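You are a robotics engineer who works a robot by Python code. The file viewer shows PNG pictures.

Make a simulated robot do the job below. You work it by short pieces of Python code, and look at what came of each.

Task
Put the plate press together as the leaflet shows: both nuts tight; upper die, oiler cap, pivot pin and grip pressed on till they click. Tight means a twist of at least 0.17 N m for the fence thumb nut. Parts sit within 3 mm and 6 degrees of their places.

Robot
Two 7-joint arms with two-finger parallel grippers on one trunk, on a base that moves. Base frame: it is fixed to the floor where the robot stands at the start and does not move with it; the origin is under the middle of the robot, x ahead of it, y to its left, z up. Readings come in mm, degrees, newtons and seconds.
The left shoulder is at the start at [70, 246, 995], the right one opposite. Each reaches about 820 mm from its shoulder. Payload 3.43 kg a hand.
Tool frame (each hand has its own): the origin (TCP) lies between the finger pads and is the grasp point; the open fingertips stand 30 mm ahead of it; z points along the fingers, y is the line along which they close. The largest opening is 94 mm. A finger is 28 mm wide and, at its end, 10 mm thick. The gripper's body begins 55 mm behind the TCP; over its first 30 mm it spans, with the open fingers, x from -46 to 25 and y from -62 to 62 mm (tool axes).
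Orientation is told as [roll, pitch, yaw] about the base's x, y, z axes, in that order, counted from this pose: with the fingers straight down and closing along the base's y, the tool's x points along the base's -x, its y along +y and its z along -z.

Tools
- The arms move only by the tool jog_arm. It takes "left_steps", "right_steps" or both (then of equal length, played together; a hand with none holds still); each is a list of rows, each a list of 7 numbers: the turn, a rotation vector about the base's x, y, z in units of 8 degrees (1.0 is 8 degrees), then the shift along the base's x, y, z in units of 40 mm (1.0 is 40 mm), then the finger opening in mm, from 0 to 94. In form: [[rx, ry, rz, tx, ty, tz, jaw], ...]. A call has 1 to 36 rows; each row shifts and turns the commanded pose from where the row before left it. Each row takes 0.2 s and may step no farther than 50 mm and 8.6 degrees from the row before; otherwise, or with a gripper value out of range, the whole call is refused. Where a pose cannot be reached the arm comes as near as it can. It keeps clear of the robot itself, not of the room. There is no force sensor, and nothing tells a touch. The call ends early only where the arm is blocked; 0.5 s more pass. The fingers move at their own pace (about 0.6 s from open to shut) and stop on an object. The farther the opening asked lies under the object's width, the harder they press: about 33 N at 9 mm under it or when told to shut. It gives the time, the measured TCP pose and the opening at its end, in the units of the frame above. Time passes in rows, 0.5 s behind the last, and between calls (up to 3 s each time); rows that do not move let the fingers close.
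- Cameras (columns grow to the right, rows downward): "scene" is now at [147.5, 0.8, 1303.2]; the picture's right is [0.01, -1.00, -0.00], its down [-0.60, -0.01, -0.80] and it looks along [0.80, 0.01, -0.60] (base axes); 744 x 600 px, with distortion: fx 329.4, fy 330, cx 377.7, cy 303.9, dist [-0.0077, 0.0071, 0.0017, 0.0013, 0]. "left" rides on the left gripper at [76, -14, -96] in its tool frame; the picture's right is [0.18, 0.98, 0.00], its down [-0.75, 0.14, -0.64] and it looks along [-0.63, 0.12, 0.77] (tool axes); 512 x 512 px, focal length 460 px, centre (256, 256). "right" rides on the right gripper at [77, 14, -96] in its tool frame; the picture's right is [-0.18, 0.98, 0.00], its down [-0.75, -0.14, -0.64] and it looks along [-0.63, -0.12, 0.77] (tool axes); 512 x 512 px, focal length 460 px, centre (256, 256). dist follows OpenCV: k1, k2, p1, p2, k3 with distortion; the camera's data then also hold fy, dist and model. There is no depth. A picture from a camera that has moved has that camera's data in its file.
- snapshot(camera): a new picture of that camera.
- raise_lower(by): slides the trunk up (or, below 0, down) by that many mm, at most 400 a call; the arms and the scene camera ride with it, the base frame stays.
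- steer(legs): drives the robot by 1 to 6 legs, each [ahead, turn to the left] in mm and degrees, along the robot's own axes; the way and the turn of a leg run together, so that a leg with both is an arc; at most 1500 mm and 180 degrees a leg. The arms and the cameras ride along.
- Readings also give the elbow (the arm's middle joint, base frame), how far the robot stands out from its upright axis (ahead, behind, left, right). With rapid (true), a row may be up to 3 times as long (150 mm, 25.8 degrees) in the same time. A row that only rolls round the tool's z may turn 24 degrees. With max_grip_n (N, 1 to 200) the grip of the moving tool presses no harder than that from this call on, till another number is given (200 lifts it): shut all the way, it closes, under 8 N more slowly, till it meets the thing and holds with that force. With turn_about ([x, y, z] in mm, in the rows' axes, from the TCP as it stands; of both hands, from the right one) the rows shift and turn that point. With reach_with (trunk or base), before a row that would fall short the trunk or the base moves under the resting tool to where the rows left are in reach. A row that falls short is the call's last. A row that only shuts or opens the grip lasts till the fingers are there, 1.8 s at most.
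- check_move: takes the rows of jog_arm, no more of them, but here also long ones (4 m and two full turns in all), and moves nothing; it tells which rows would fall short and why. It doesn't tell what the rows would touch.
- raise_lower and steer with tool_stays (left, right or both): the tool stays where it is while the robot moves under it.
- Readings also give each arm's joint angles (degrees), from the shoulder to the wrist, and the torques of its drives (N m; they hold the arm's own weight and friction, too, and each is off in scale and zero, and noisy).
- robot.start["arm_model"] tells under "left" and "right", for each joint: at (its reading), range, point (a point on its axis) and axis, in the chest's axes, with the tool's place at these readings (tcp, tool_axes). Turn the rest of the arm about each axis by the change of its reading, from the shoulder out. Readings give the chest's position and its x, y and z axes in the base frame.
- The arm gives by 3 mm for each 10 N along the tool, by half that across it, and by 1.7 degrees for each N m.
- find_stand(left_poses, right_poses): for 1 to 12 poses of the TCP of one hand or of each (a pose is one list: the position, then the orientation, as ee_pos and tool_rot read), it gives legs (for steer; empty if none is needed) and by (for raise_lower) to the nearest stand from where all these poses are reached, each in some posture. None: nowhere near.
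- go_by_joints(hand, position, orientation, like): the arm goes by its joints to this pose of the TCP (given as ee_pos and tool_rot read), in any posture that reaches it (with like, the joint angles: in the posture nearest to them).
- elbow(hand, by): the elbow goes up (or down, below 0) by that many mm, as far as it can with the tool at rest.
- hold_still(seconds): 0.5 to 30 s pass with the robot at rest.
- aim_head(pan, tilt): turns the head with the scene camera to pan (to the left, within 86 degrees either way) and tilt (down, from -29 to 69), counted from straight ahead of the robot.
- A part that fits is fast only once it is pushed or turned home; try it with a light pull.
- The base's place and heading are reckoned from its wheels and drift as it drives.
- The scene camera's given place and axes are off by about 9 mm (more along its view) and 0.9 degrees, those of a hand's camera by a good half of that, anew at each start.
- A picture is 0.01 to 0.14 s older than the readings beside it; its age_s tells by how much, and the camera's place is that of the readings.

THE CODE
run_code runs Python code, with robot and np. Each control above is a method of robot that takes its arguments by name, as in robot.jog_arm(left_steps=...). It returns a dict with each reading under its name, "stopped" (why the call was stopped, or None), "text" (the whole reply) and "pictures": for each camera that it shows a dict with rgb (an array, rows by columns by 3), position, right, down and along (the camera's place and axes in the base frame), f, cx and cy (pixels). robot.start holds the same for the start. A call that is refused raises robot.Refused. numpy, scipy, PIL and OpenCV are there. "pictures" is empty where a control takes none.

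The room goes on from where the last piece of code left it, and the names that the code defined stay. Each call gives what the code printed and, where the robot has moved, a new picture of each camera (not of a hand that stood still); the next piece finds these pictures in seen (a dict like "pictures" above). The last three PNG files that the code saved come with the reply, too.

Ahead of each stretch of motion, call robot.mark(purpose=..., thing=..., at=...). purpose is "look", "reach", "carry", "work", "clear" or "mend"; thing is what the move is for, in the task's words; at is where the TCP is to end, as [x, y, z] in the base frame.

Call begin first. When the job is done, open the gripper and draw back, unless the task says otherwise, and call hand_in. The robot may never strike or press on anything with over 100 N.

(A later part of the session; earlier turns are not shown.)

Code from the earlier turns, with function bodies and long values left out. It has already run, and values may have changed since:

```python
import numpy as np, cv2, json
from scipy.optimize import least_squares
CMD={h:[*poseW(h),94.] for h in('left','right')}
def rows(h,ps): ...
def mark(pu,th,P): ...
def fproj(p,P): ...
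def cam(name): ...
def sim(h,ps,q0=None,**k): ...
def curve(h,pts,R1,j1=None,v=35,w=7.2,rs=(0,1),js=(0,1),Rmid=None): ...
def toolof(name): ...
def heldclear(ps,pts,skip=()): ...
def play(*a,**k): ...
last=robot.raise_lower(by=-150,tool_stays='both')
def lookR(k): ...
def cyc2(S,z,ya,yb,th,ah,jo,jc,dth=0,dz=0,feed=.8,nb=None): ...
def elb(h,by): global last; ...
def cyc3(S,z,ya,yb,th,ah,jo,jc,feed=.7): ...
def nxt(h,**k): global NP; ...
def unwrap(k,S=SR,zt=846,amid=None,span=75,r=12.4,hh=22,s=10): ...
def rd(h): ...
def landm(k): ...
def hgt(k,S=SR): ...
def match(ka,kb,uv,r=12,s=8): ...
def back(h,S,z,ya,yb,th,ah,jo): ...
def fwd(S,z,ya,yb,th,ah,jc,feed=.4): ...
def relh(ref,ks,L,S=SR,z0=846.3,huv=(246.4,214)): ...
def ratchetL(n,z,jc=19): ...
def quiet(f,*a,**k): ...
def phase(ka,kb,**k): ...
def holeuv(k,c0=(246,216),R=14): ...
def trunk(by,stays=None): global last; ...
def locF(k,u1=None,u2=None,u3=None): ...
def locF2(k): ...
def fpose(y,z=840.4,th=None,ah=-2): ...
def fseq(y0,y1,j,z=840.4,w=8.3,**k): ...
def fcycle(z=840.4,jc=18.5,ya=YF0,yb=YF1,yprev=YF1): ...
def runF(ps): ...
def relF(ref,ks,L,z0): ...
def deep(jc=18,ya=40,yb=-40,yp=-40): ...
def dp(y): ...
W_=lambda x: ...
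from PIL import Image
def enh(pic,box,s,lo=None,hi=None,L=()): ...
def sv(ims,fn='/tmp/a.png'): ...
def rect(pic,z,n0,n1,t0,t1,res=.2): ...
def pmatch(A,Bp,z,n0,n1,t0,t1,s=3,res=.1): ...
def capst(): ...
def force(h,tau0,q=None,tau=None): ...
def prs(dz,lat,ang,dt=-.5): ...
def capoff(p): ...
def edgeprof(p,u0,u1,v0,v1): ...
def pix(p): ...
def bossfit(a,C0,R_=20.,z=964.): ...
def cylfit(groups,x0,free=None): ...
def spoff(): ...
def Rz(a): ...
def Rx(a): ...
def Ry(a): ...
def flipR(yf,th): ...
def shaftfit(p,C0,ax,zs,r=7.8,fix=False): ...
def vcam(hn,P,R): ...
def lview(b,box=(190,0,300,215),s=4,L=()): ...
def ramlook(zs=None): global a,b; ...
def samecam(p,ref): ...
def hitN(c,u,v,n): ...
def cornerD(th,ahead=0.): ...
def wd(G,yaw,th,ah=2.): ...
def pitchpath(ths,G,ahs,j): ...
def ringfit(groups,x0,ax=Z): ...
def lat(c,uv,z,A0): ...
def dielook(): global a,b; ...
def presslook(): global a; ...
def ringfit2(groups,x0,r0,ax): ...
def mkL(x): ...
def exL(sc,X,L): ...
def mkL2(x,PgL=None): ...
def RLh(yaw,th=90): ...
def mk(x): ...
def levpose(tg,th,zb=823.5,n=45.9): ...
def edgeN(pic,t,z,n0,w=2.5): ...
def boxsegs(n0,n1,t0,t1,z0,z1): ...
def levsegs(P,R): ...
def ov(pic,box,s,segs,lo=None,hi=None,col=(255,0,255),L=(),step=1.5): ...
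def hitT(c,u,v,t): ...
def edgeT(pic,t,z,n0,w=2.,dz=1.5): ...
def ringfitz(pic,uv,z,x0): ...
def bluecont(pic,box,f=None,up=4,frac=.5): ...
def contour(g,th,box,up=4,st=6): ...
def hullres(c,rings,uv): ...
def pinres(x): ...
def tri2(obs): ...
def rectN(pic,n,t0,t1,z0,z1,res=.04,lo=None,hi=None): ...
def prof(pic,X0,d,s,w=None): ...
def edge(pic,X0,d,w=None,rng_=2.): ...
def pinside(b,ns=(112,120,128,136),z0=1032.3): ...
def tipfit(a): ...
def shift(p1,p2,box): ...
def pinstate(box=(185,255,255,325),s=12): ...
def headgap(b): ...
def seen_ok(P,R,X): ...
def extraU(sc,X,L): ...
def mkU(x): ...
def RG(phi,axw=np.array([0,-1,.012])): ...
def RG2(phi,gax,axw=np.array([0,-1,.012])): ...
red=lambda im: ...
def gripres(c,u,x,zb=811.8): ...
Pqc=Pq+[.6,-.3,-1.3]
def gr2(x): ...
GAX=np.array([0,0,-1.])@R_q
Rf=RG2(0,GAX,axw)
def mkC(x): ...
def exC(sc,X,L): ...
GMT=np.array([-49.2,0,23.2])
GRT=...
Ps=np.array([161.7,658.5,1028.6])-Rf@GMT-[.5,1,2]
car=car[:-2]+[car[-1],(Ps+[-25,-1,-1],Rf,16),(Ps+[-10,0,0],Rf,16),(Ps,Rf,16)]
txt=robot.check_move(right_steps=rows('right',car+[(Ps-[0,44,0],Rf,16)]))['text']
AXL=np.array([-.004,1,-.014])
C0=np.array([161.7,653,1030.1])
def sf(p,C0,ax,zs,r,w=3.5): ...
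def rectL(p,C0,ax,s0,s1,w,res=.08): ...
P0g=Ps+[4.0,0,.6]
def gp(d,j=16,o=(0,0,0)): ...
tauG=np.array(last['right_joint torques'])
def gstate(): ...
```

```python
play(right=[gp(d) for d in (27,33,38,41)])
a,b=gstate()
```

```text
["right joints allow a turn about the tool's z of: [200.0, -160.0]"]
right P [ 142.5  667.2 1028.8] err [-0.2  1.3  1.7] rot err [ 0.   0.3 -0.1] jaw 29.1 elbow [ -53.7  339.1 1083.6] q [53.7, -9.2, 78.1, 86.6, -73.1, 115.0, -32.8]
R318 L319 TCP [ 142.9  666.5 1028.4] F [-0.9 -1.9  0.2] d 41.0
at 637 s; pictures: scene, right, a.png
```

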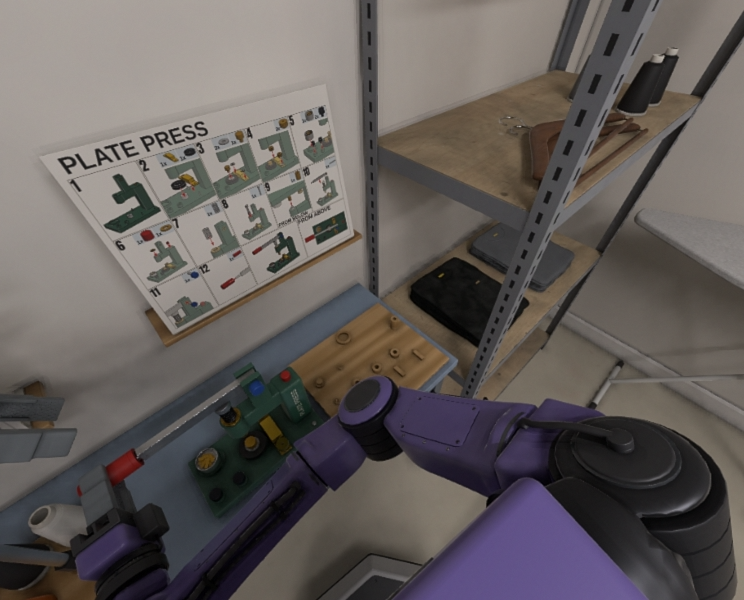

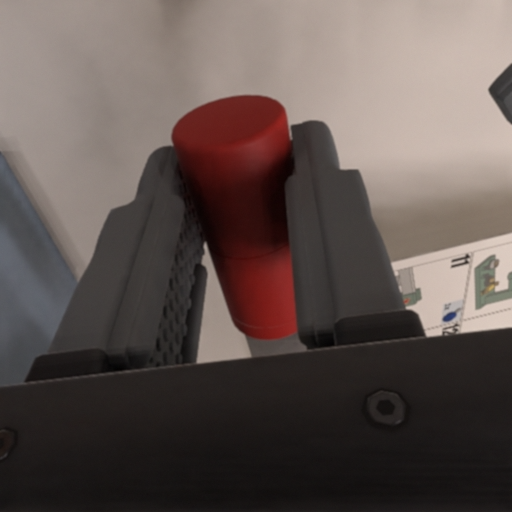

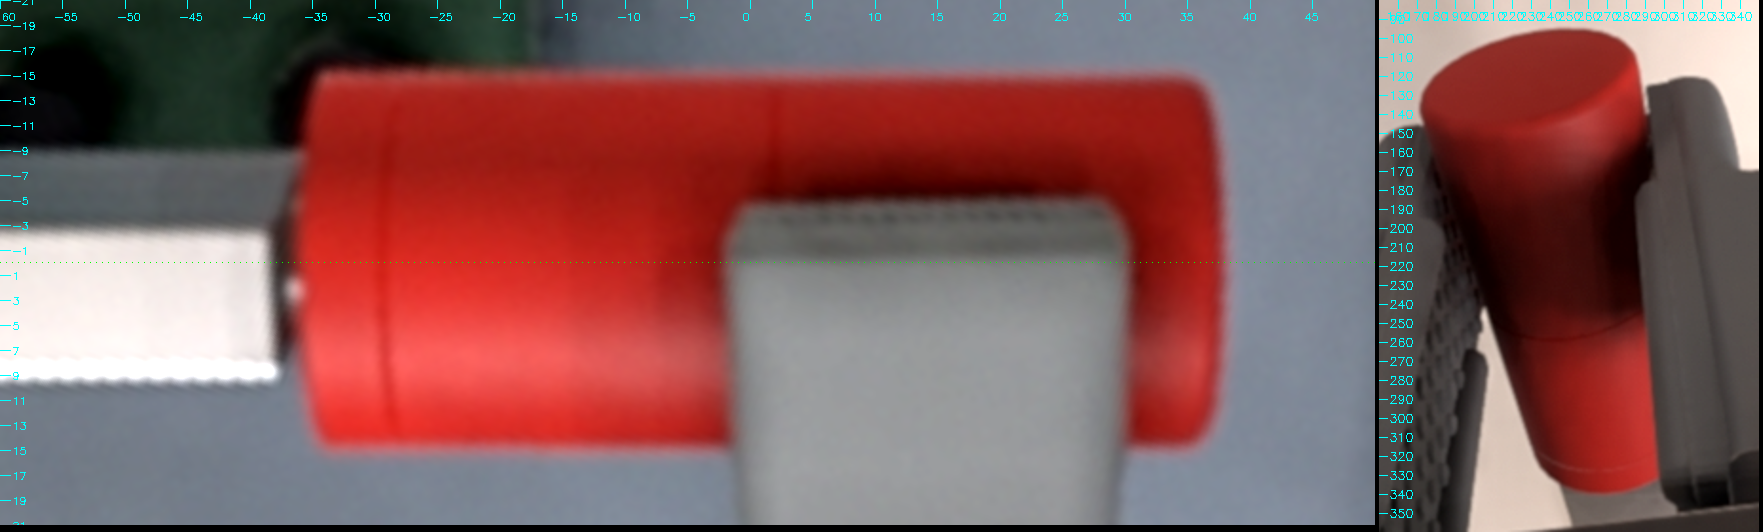

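```python
play(right=[gp(d) for d in (44,47,49)])
def gstate():
    a=nxt('right');b=nxt('left');P,R=toolof(a);print(a,b,'TCP',P,'F',force('right',tauG),'d',round(float((P0g-CMD['right'][0])@AXL),1))
    sv([rectL(b,C0,AXL,-55,-10,18,.045),enh(a,(150,80,350,360),2.8)]);return a,b
a,b=gstate()
```

```text
["right joints allow a turn about the tool's z of: [200.0, -160.0]"]
right P [ 141.7  665.2 1029.4] err [-1.1  7.3  2.2] rot err [0.  0.2 0.1] jaw 29.1 elbow [ -55.9  330.7 1082.4] q [53.2, -7.8, 78.6, 88.2, -73.8, 114.5, -33.0]
R320 L321 TCP [ 141.8  663.7 1029.5] F [ -2.9 -10.6  -0. ] d 49.0
at 638 s; pictures: scene, a.png
```

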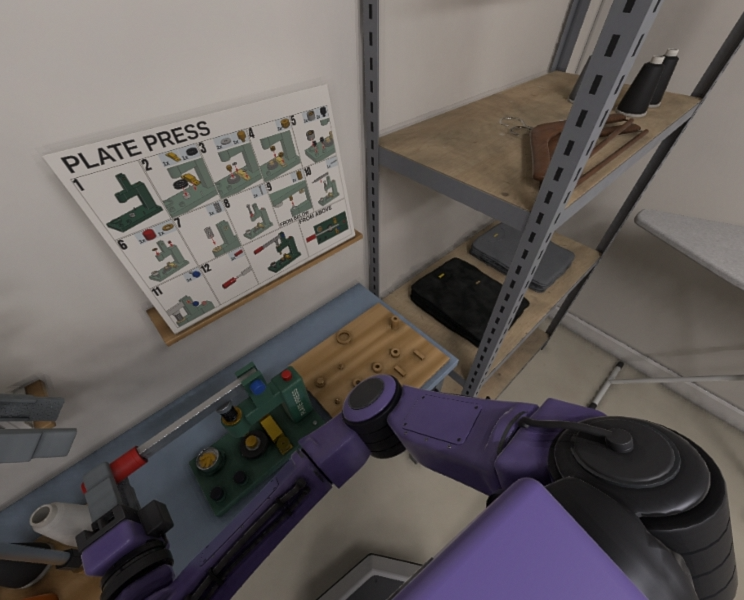

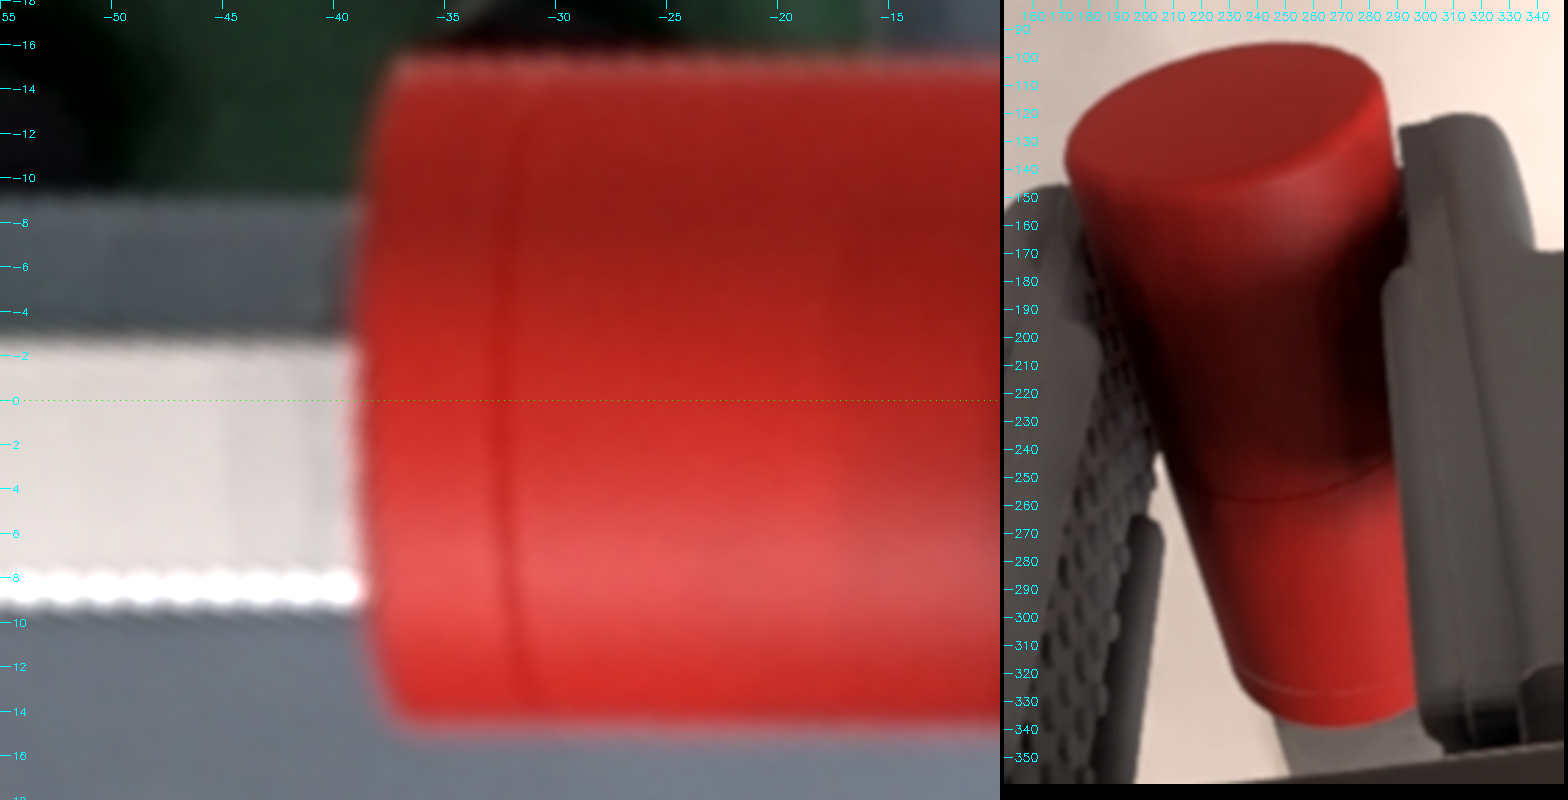

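```python
play(right=[gp(d,o=(.3*(d-49)/3,0,0)) for d in (52,55,56.5,56.5)])
a,b=gstate()
print(shift('R320',a,(170,90,300,150)),shift('R320',a,(395,235,510,325)),shift('L321',b,(150,30,190,70)))
```

```text
["right joints allow a turn about the tool's z of: [200.0, -160.0]"]
right P [ 140.   662.4 1029.5] err [-3.5 12.   2.2] rot err [-0.1  0.2  0.9] jaw 29.1 elbow [ -54.6  323.5 1081.3] q [53.6, -6.7, 78.4, 89.7, -73.4, 114.0, -32.5]
R322 L323 TCP [ 140.4  662.2 1029.7] F [ -0.7 -23.    2.7] d 56.5
((np.float64(0.0), np.float64(0.0)), np.float32(1.7)) ((np.float64(0.75), np.float64(2.75)), np.float32(7.8)) ((np.float64(1.0), np.float64(-1.5)), np.float32(4.0))
at 639 s; pictures: scene, a.png
```

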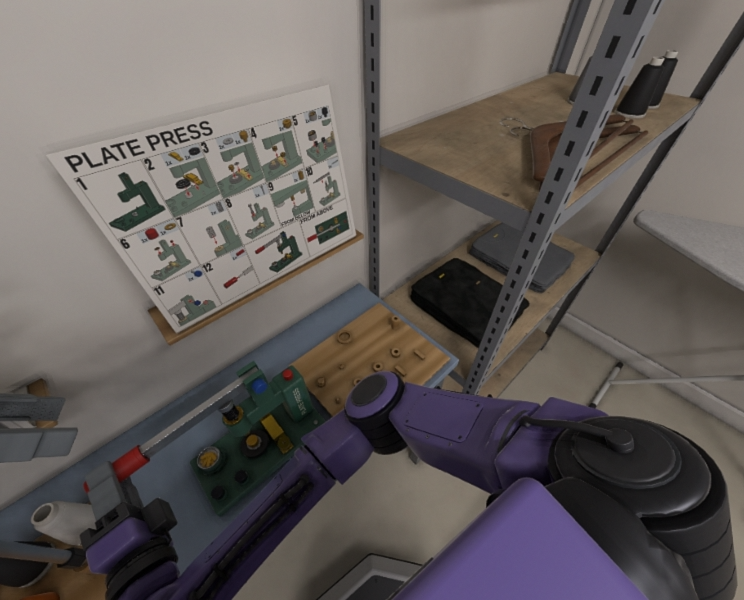

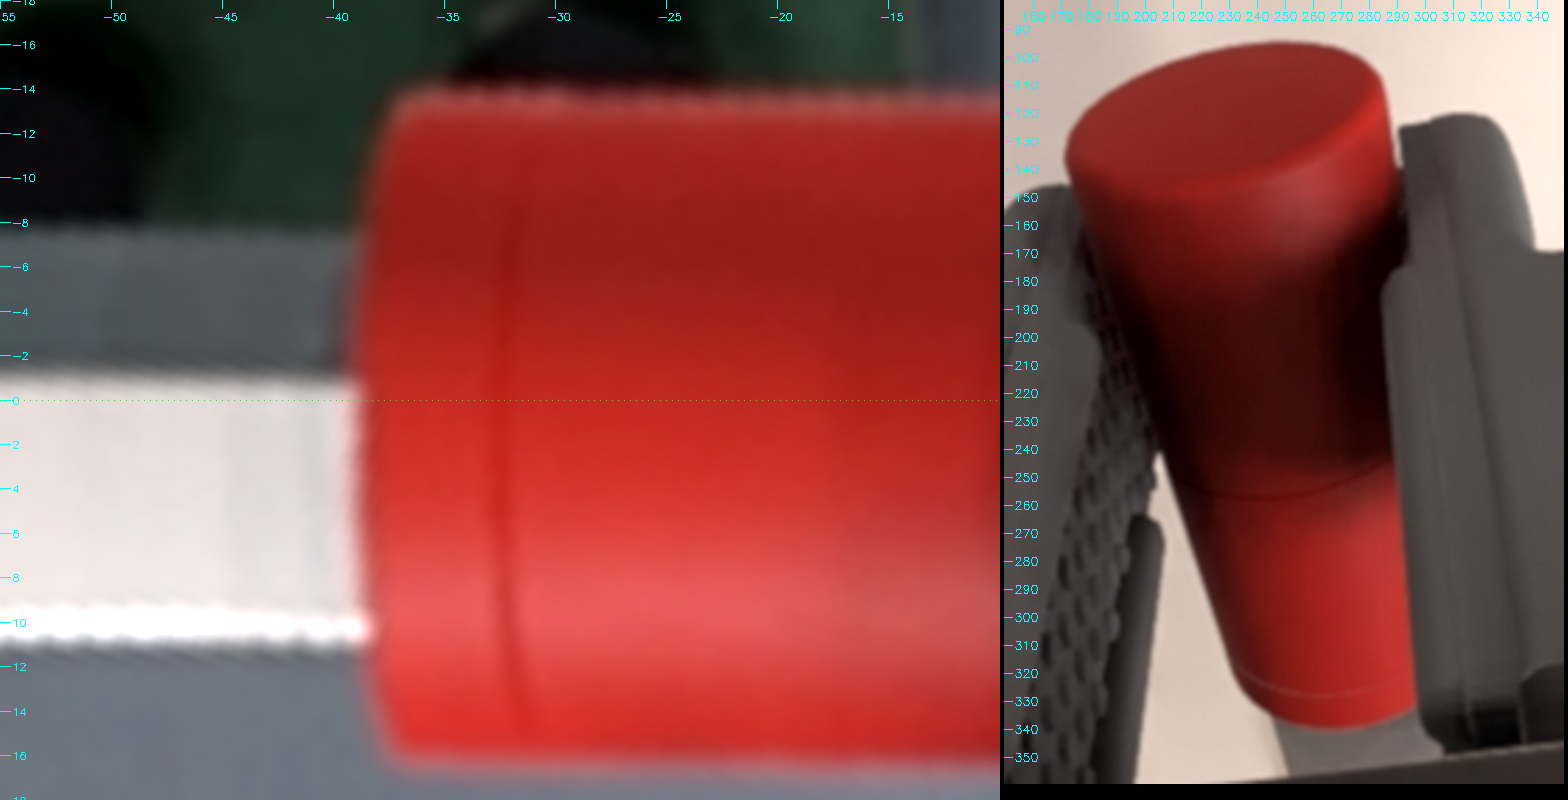

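```python
play(right=[gp(d,o=(1.5,0,0)) for d in (59,60.5,60.5)])
a,b=gstate()
print(shift('R320',a,(170,90,300,150)),shift('R320',a,(395,235,510,325)),shift('L321',b,(150,30,190,70)))
```

```text
["right joints allow a turn about the tool's z of: [210.0, -160.0]"]
right P [ 140.8  664.2 1030.9] err [-3.5 17.7  3.5] rot err [0.2 0.3 1.2] jaw 29.1 elbow [ -55.9  323.5 1082.4] q [53.8, -6.2, 78.4, 90.5, -73.0, 113.6, -32.2]
R324 L325 TCP [ 140.8  663.4 1031.6] F [ -1.5 -29.2   5.6] d 60.5
((np.float64(0.25), np.float64(-0.5)), np.float32(2.6)) ((np.float64(1.25), np.float64(4.75)), np.float32(12.3)) ((np.float64(1.0), np.float64(-2.75)), np.float32(4.0))
at 640 s; pictures: scene, a.png
```

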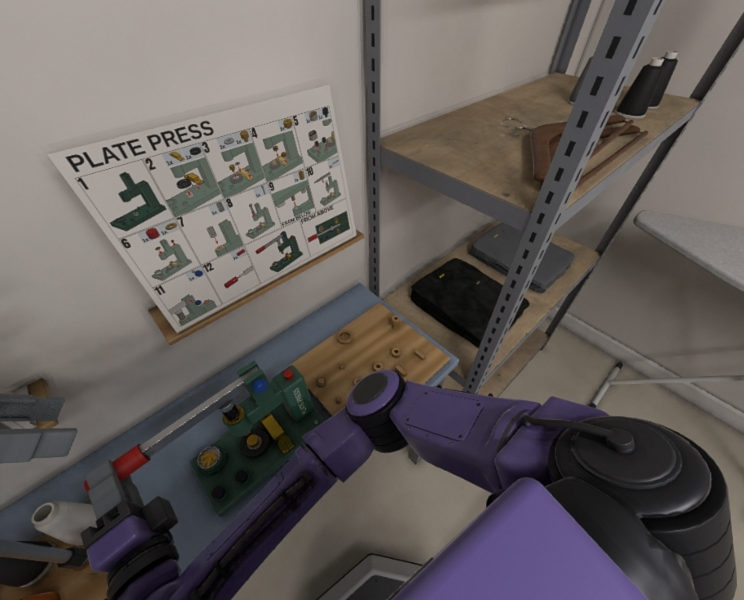

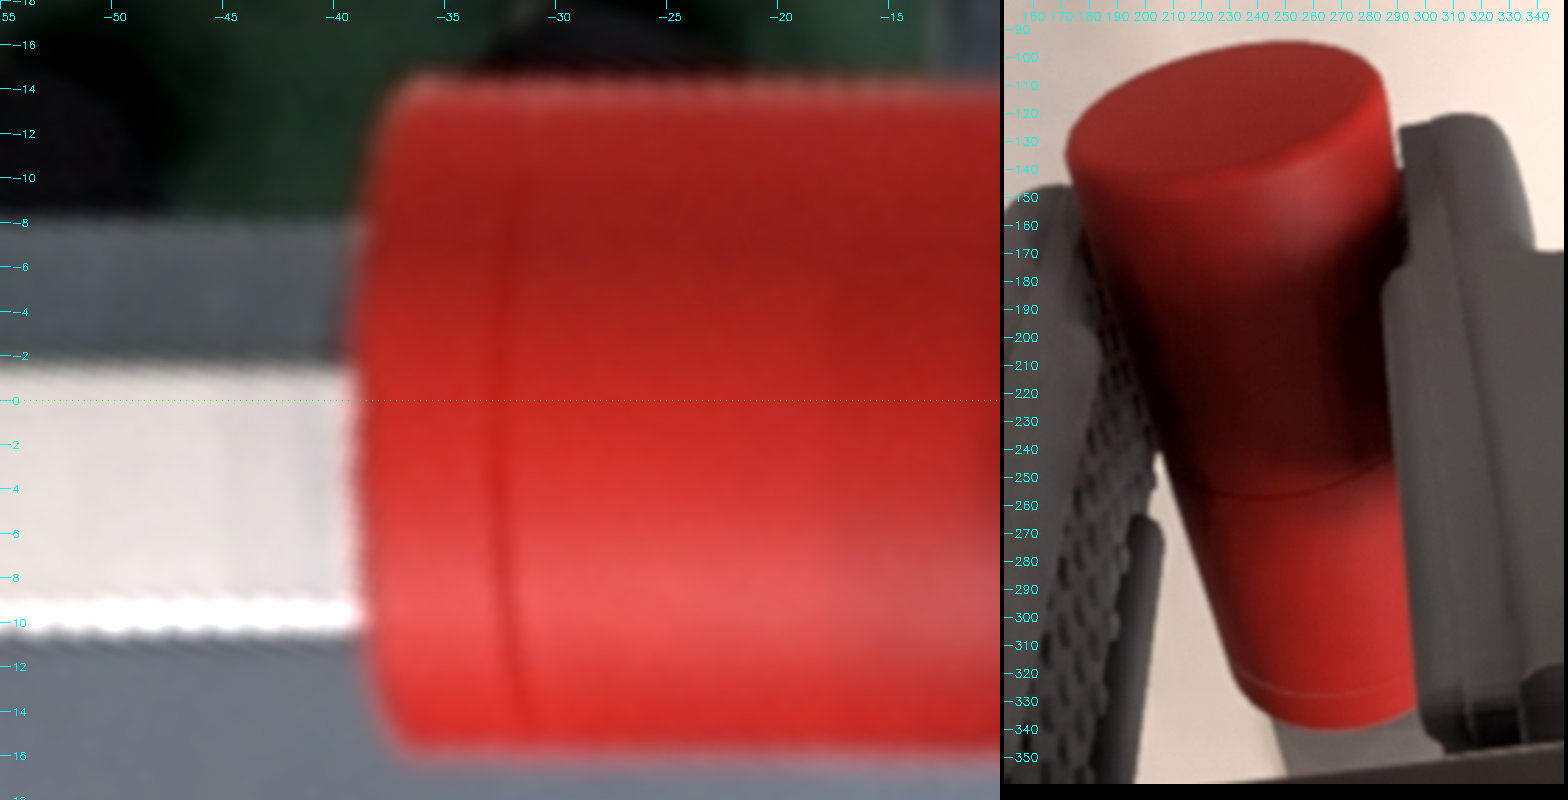

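```python
play(right=[gp(55,o=(1,0,0)),gp(49,o=(.4,0,0)),gp(44),gp(41),gp(39),gp(39)])
a,b=gstate()
```

```text
["right joints allow a turn about the tool's z of: [200.0, -160.0]"]
right P [ 142.1  666.6 1028.9] err [-0.6 -1.3  1.8] rot err [-0.2  0.3 -0.2] jaw 29.1 elbow [ -55.2  340.3 1081.5] q [53.5, -9.2, 78.3, 86.5, -73.0, 114.6, -32.9]
R326 L327 TCP [ 143.   666.5 1028.5] F [ 0.2  5.3 -1.8] d 39.0
at 641 s; pictures: scene, right, left, a.png
```

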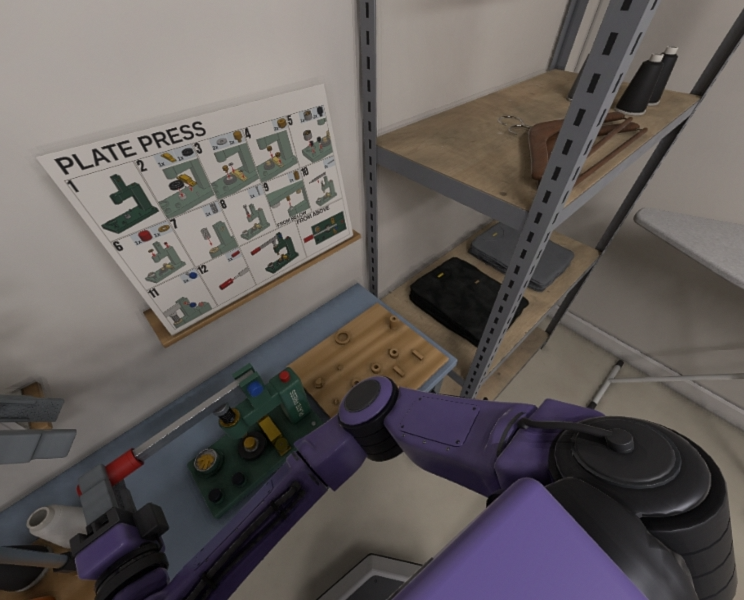

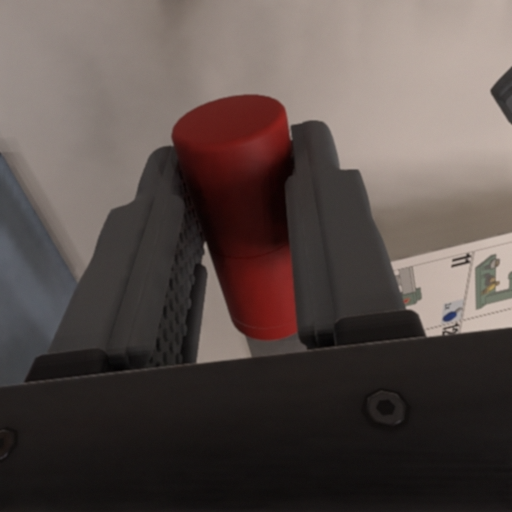

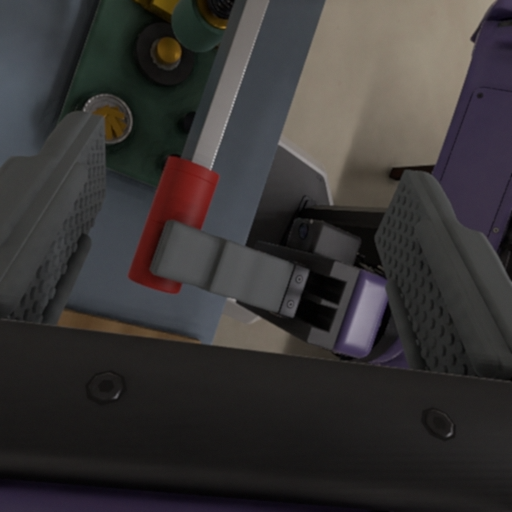

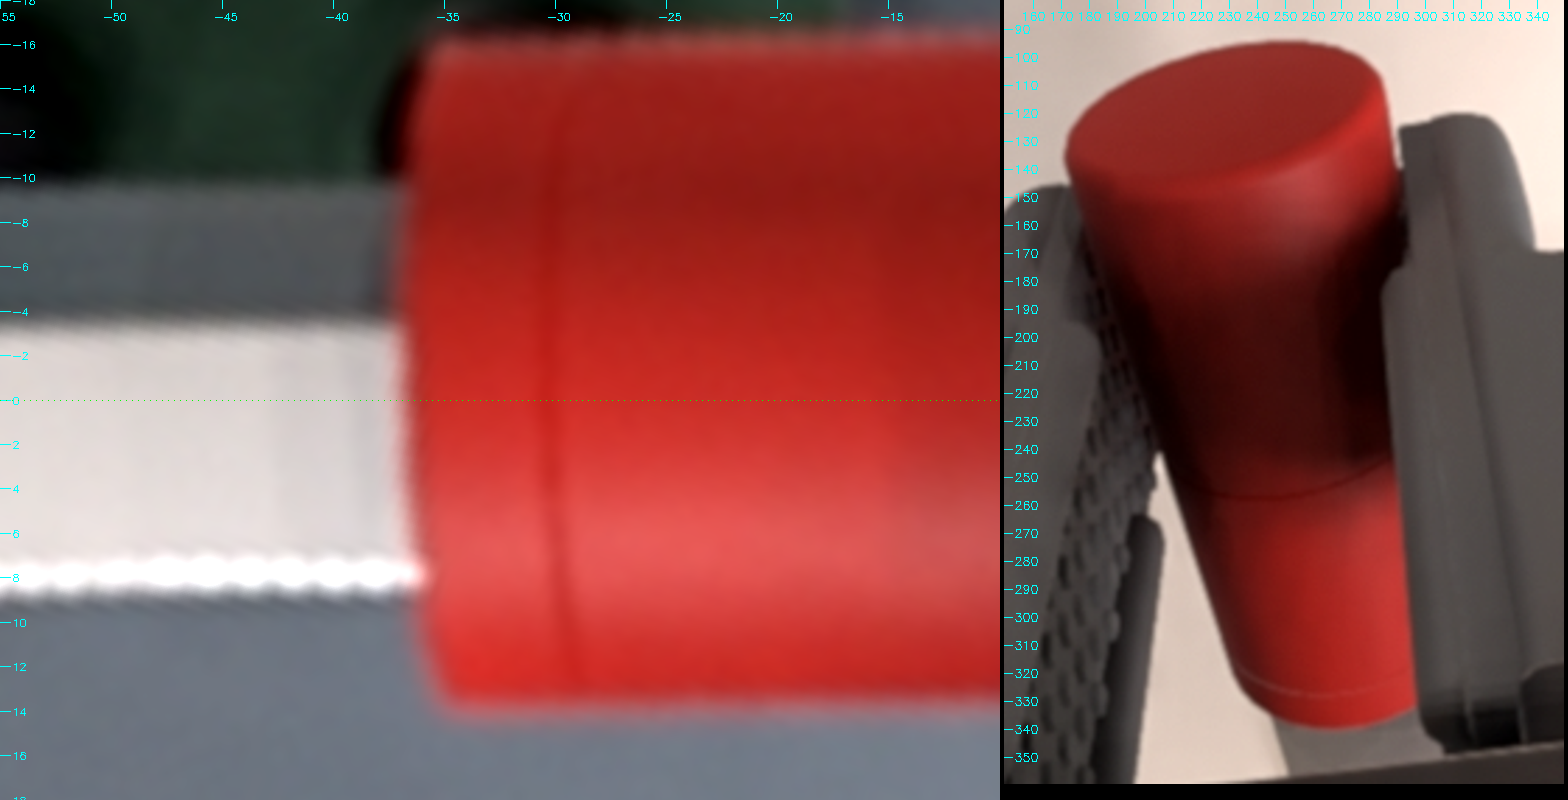

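```python
aP,bP=a,b
play(right=[gp(37),gp(37)])
a,b=gstate();print(shift(aP,a,(395,235,510,325)),shift(bP,b,(150,30,190,70)),shift(bP,b,(125,255,150,290)))
```

```text
["right joints allow a turn about the tool's z of: [200.0, -160.0]"]
right P [ 142.8  671.4 1030. ] err [0.1 1.4 3. ] rot err [ 0.   0.3 -0.1] jaw 29.1 elbow [ -57.1  343.2 1083. ] q [53.3, -10.0, 78.3, 85.6, -73.1, 114.6, -32.6]
R328 L329 TCP [ 142.5  670.4 1028.7] F [-0.  -0.6 -1. ] d 37.0
((np.float64(0.25), np.float64(4.0)), np.float32(12.6)) ((np.float64(0.75), np.float64(-1.0)), np.float32(3.0)) ((np.float64(-0.75), np.float64(6.0)), np.float32(7.1))
at 643 s; pictures: scene, right, a.png
```

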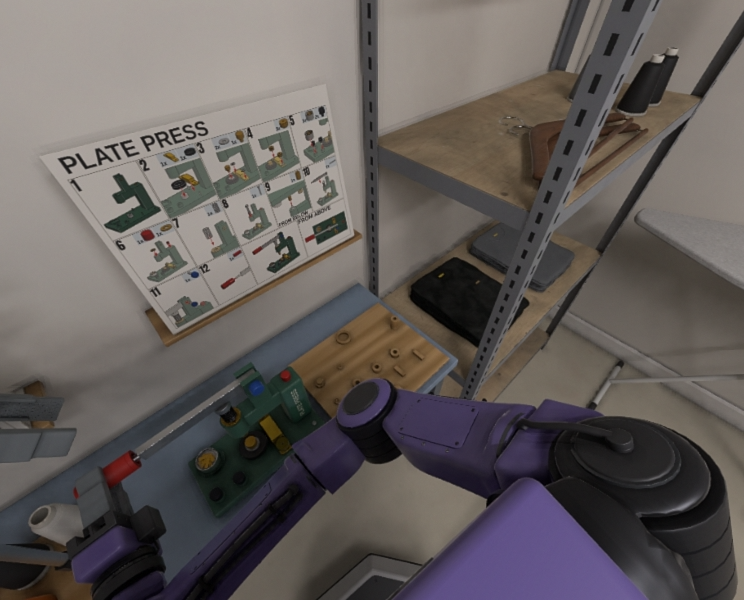

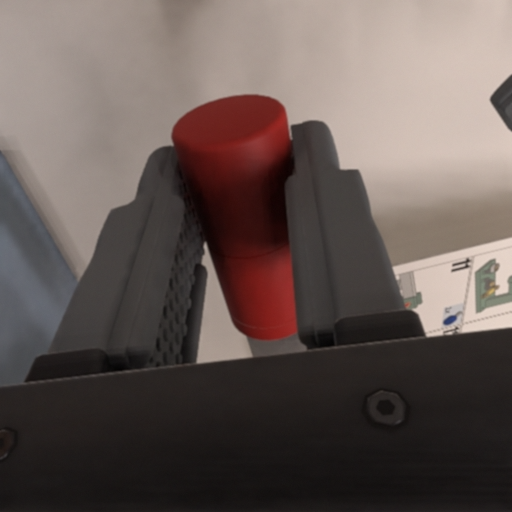

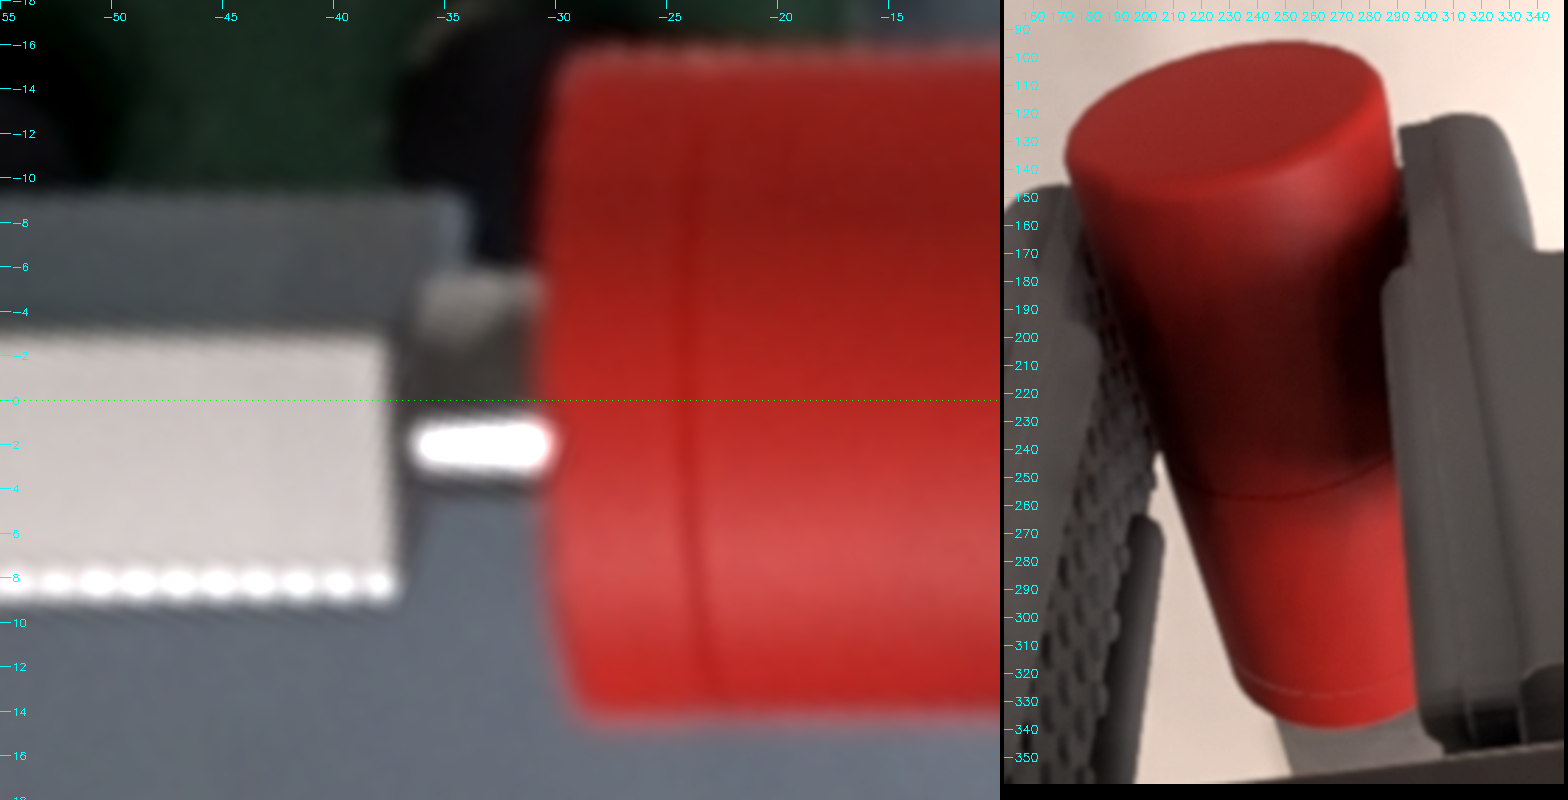

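```python
mark('mend','grip',gp(3)[0])
play(right=[gp(d) for d in (29,19,9,3)])
a=nxt('right');b=nxt('left');print(a,b,force('right',tauG));i1=rectL(b,C0,AXL,-50,50,19);i2=rectL(a,C0,AXL,-50,50,19)
Image.fromarray(np.vstack([i1,i2])).save('/tmp/b.png')
```

```text
["right joints allow a turn about the tool's z of: [30.0, -110.0]"]
right P [ 143.7  703.7 1031.3] err [ 1.1 -0.3  4.8] rot err [ 0.   0.2 -0.2] jaw 29.1 elbow [ -66.   377.8 1082.8] q [51.8, -16.5, 78.9, 77.7, -72.3, 112.5, -31.6]
R330 L331 [ 0.8  3.5 -3. ]
at 644 s; pictures: scene, right, b.png
```

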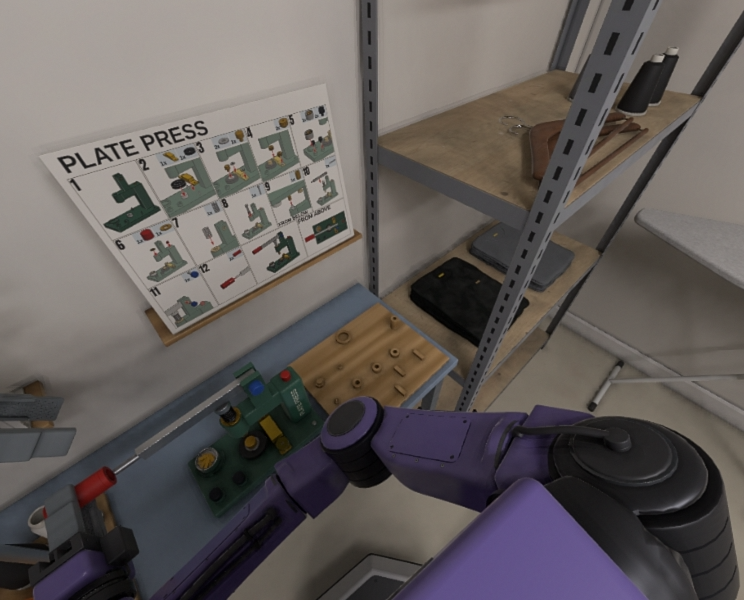

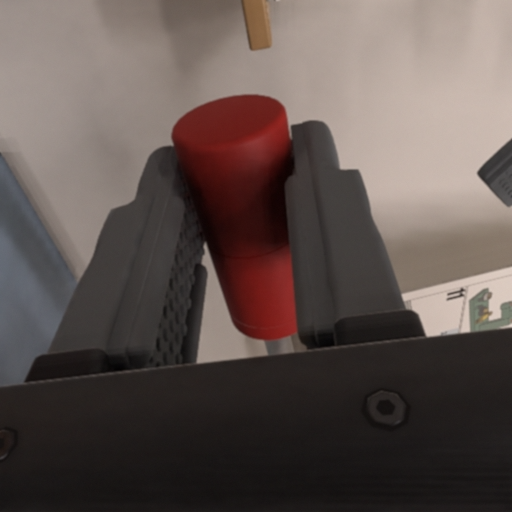

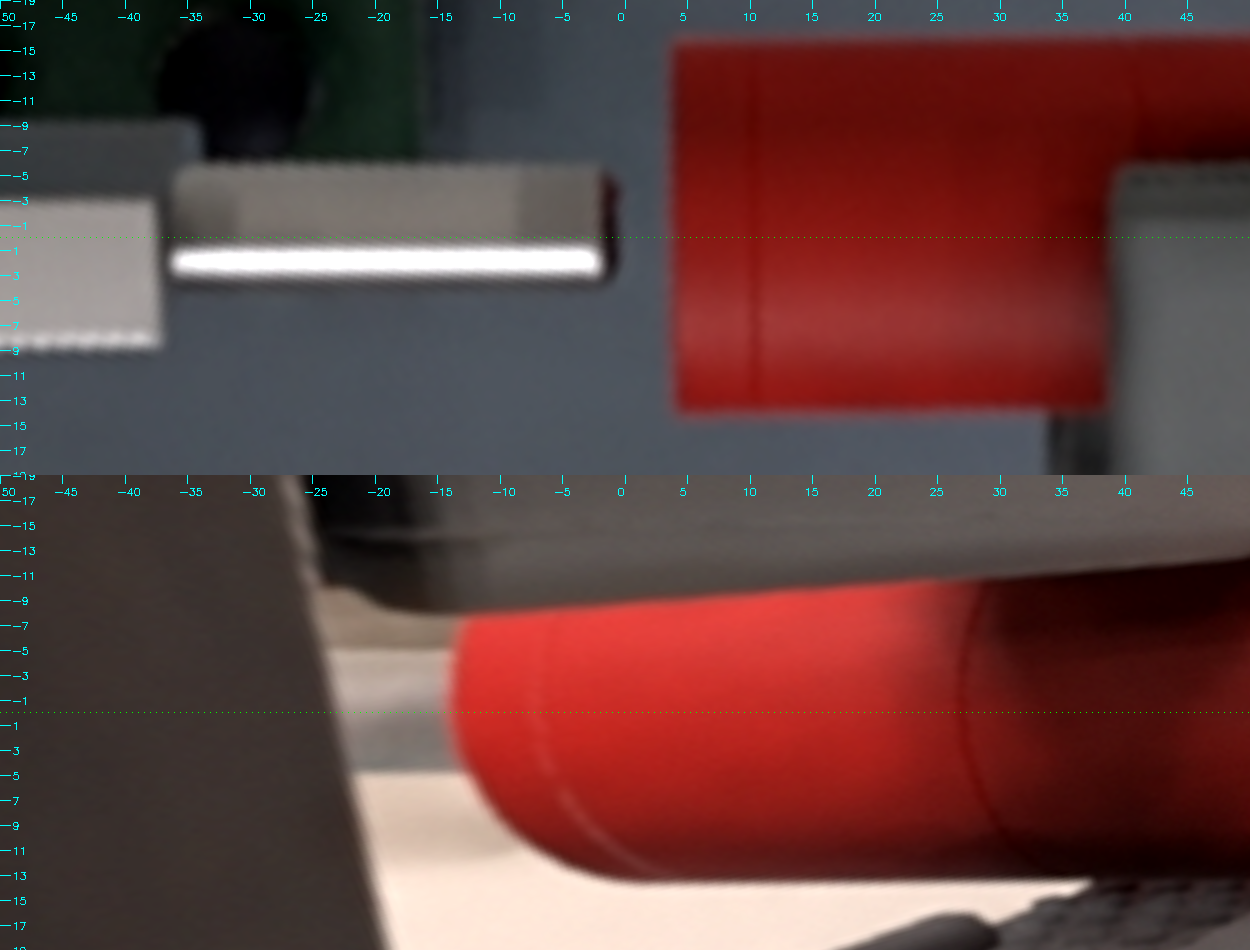

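```python
def shiftS(p1,p2,box,mask=None):
    x0,y0,x1,y1=box;A_=cv2.GaussianBlur(cam(p1)['rgb'].astype(np.float32),(0,0),.7);B_=cv2.GaussianBlur(cam(p2)['rgb'].astype(np.float32),(0,0),.7)
    yy,xx=np.mgrid[y0:y1,x0:x1].astype(np.float64);a_=A_[y0:y1,x0:x1]
    from scipy.ndimage import map_coordinates
    def f(x): return np.concatenate([(map_coordinates(B_[...,k],[yy+x[1],xx+x[0]],order=1)*x[2]-a_[...,k]).ravel() for k in range(3)])
    x0_=min(((np.std(f([dx,dy,1])),dx,dy) for dx in range(-8,9) for dy in range(-12,13)))[1:]
    return least_squares(f,[x0_[0]+.01,x0_[1]+.01,1],diff_step=None,x_scale=[1,1,.1]).x[:2]
def along(pic,ref='L321'):
    c=cam(ref);out={}
    for nm,bx_,X in(('die',(145,28,190,75),(163,496,848)),('boss',(168,8,205,56),(170,505,945)),('cup',(100,88,140,150),(193,576,845)),('gripend',(122,262,160,296),(168,688,1030))):
        d=shiftS(ref,pic,bx_);X=np.array(X,float);J=np.array([fproj(c,X+e)[0]-fproj(c,X)[0] for e in([1,0,0],[0,1,0])]).T;out[nm]=np.linalg.solve(J,d).round(2).tolist()
    print(pic,out)
for k in('L319','L323','L325','L327'): along(k)
sv([enh('L321',(60,0,260,320),3)])
```

```text
L319 {'die': [0.02, 2.15], 'boss': [0.16, 1.68], 'cup': [-0.06, 1.96], 'gripend': [0.71, 5.46]}
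L323 {'die': [-0.36, -1.53], 'boss': [-0.44, -1.16], 'cup': [-0.3, -1.43], 'gripend': [-2.12, -2.21]}
L325 {'die': [0.0, -2.73], 'boss': [-0.0, -2.32], 'cup': [0.07, -2.67], 'gripend': [-1.45, -3.87]}
L327 {'die': [0.34, 2.78], 'boss': [0.24, 2.32], 'cup': [-0.01, 2.77], 'gripend': [2.69, 4.83]}
at 644 s; pictures: a.png
```

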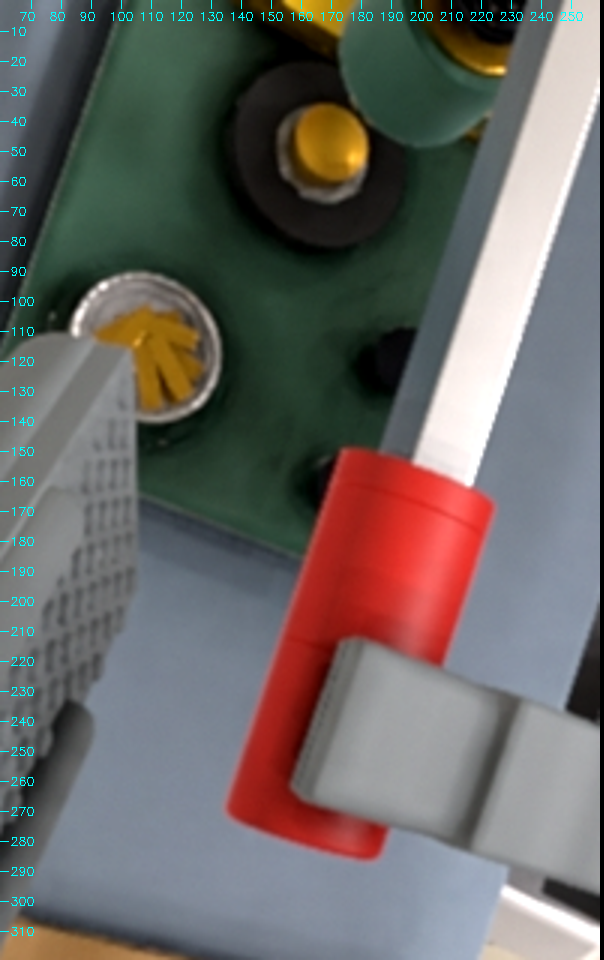

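```python
mark('mend','grip',gp(44)[0])
play(right=[gp(d,o=(0,0,-.3)) for d in (7,12,19,27,34,39,42,44)])
a,b=gstate();along(b);Image.open('/tmp/a.png').save('/tmp/b.png')
play(right=[gp(d,o=(.12*(d-46),0,-.3-.05*(d-46))) for d in (47,50,53,56,59,61,61,61)])
a,b=gstate();along(b);print(shift('R320',a,(170,90,300,150)))
```

```text
["right joints allow a turn about the tool's z of: [200.0, -160.0]"]
right P [ 143.5  666.1 1029.5] err [0.8 3.1 2.7] rot err [-0.1  0.2 -0. ] jaw 29.1 elbow [ -53.9  334.5 1085.5] q [53.8, -8.5, 78.2, 87.5, -73.1, 114.8, -32.8]
R332 L333 TCP [ 142.8  664.7 1029. ] F [-1.9 -4.5 -0.3] d 44.0
L333 {'die': [-0.24, 1.55], 'boss': [-0.23, 1.27], 'cup': [-0.33, 1.35], 'gripend': [1.31, 2.66]}
["right joints allow a turn about the tool's z of: [210.0, -160.0]"]
right P [ 140.5  663.1 1029.8] err [-4.1 17.1  3.5] rot err [0.  0.2 1.6] jaw 29.1 elbow [ -54.7  320.6 1078.8] q [53.6, -5.7, 78.5, 90.7, -73.1, 112.9, -32.0]
R334 L335 TCP [ 140.7  662.5 1030.3] F [ -2.9 -33.6   4.5] d 61.0
L335 {'die': [-0.1, -2.86], 'boss': [-0.04, -2.44], 'cup': [0.11, -2.99], 'gripend': [-0.47, -4.62]}
((np.float64(0.0), np.float64(-0.75)), np.float32(4.1))
at 647 s; pictures: scene, right, left, b.png, a.png
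```

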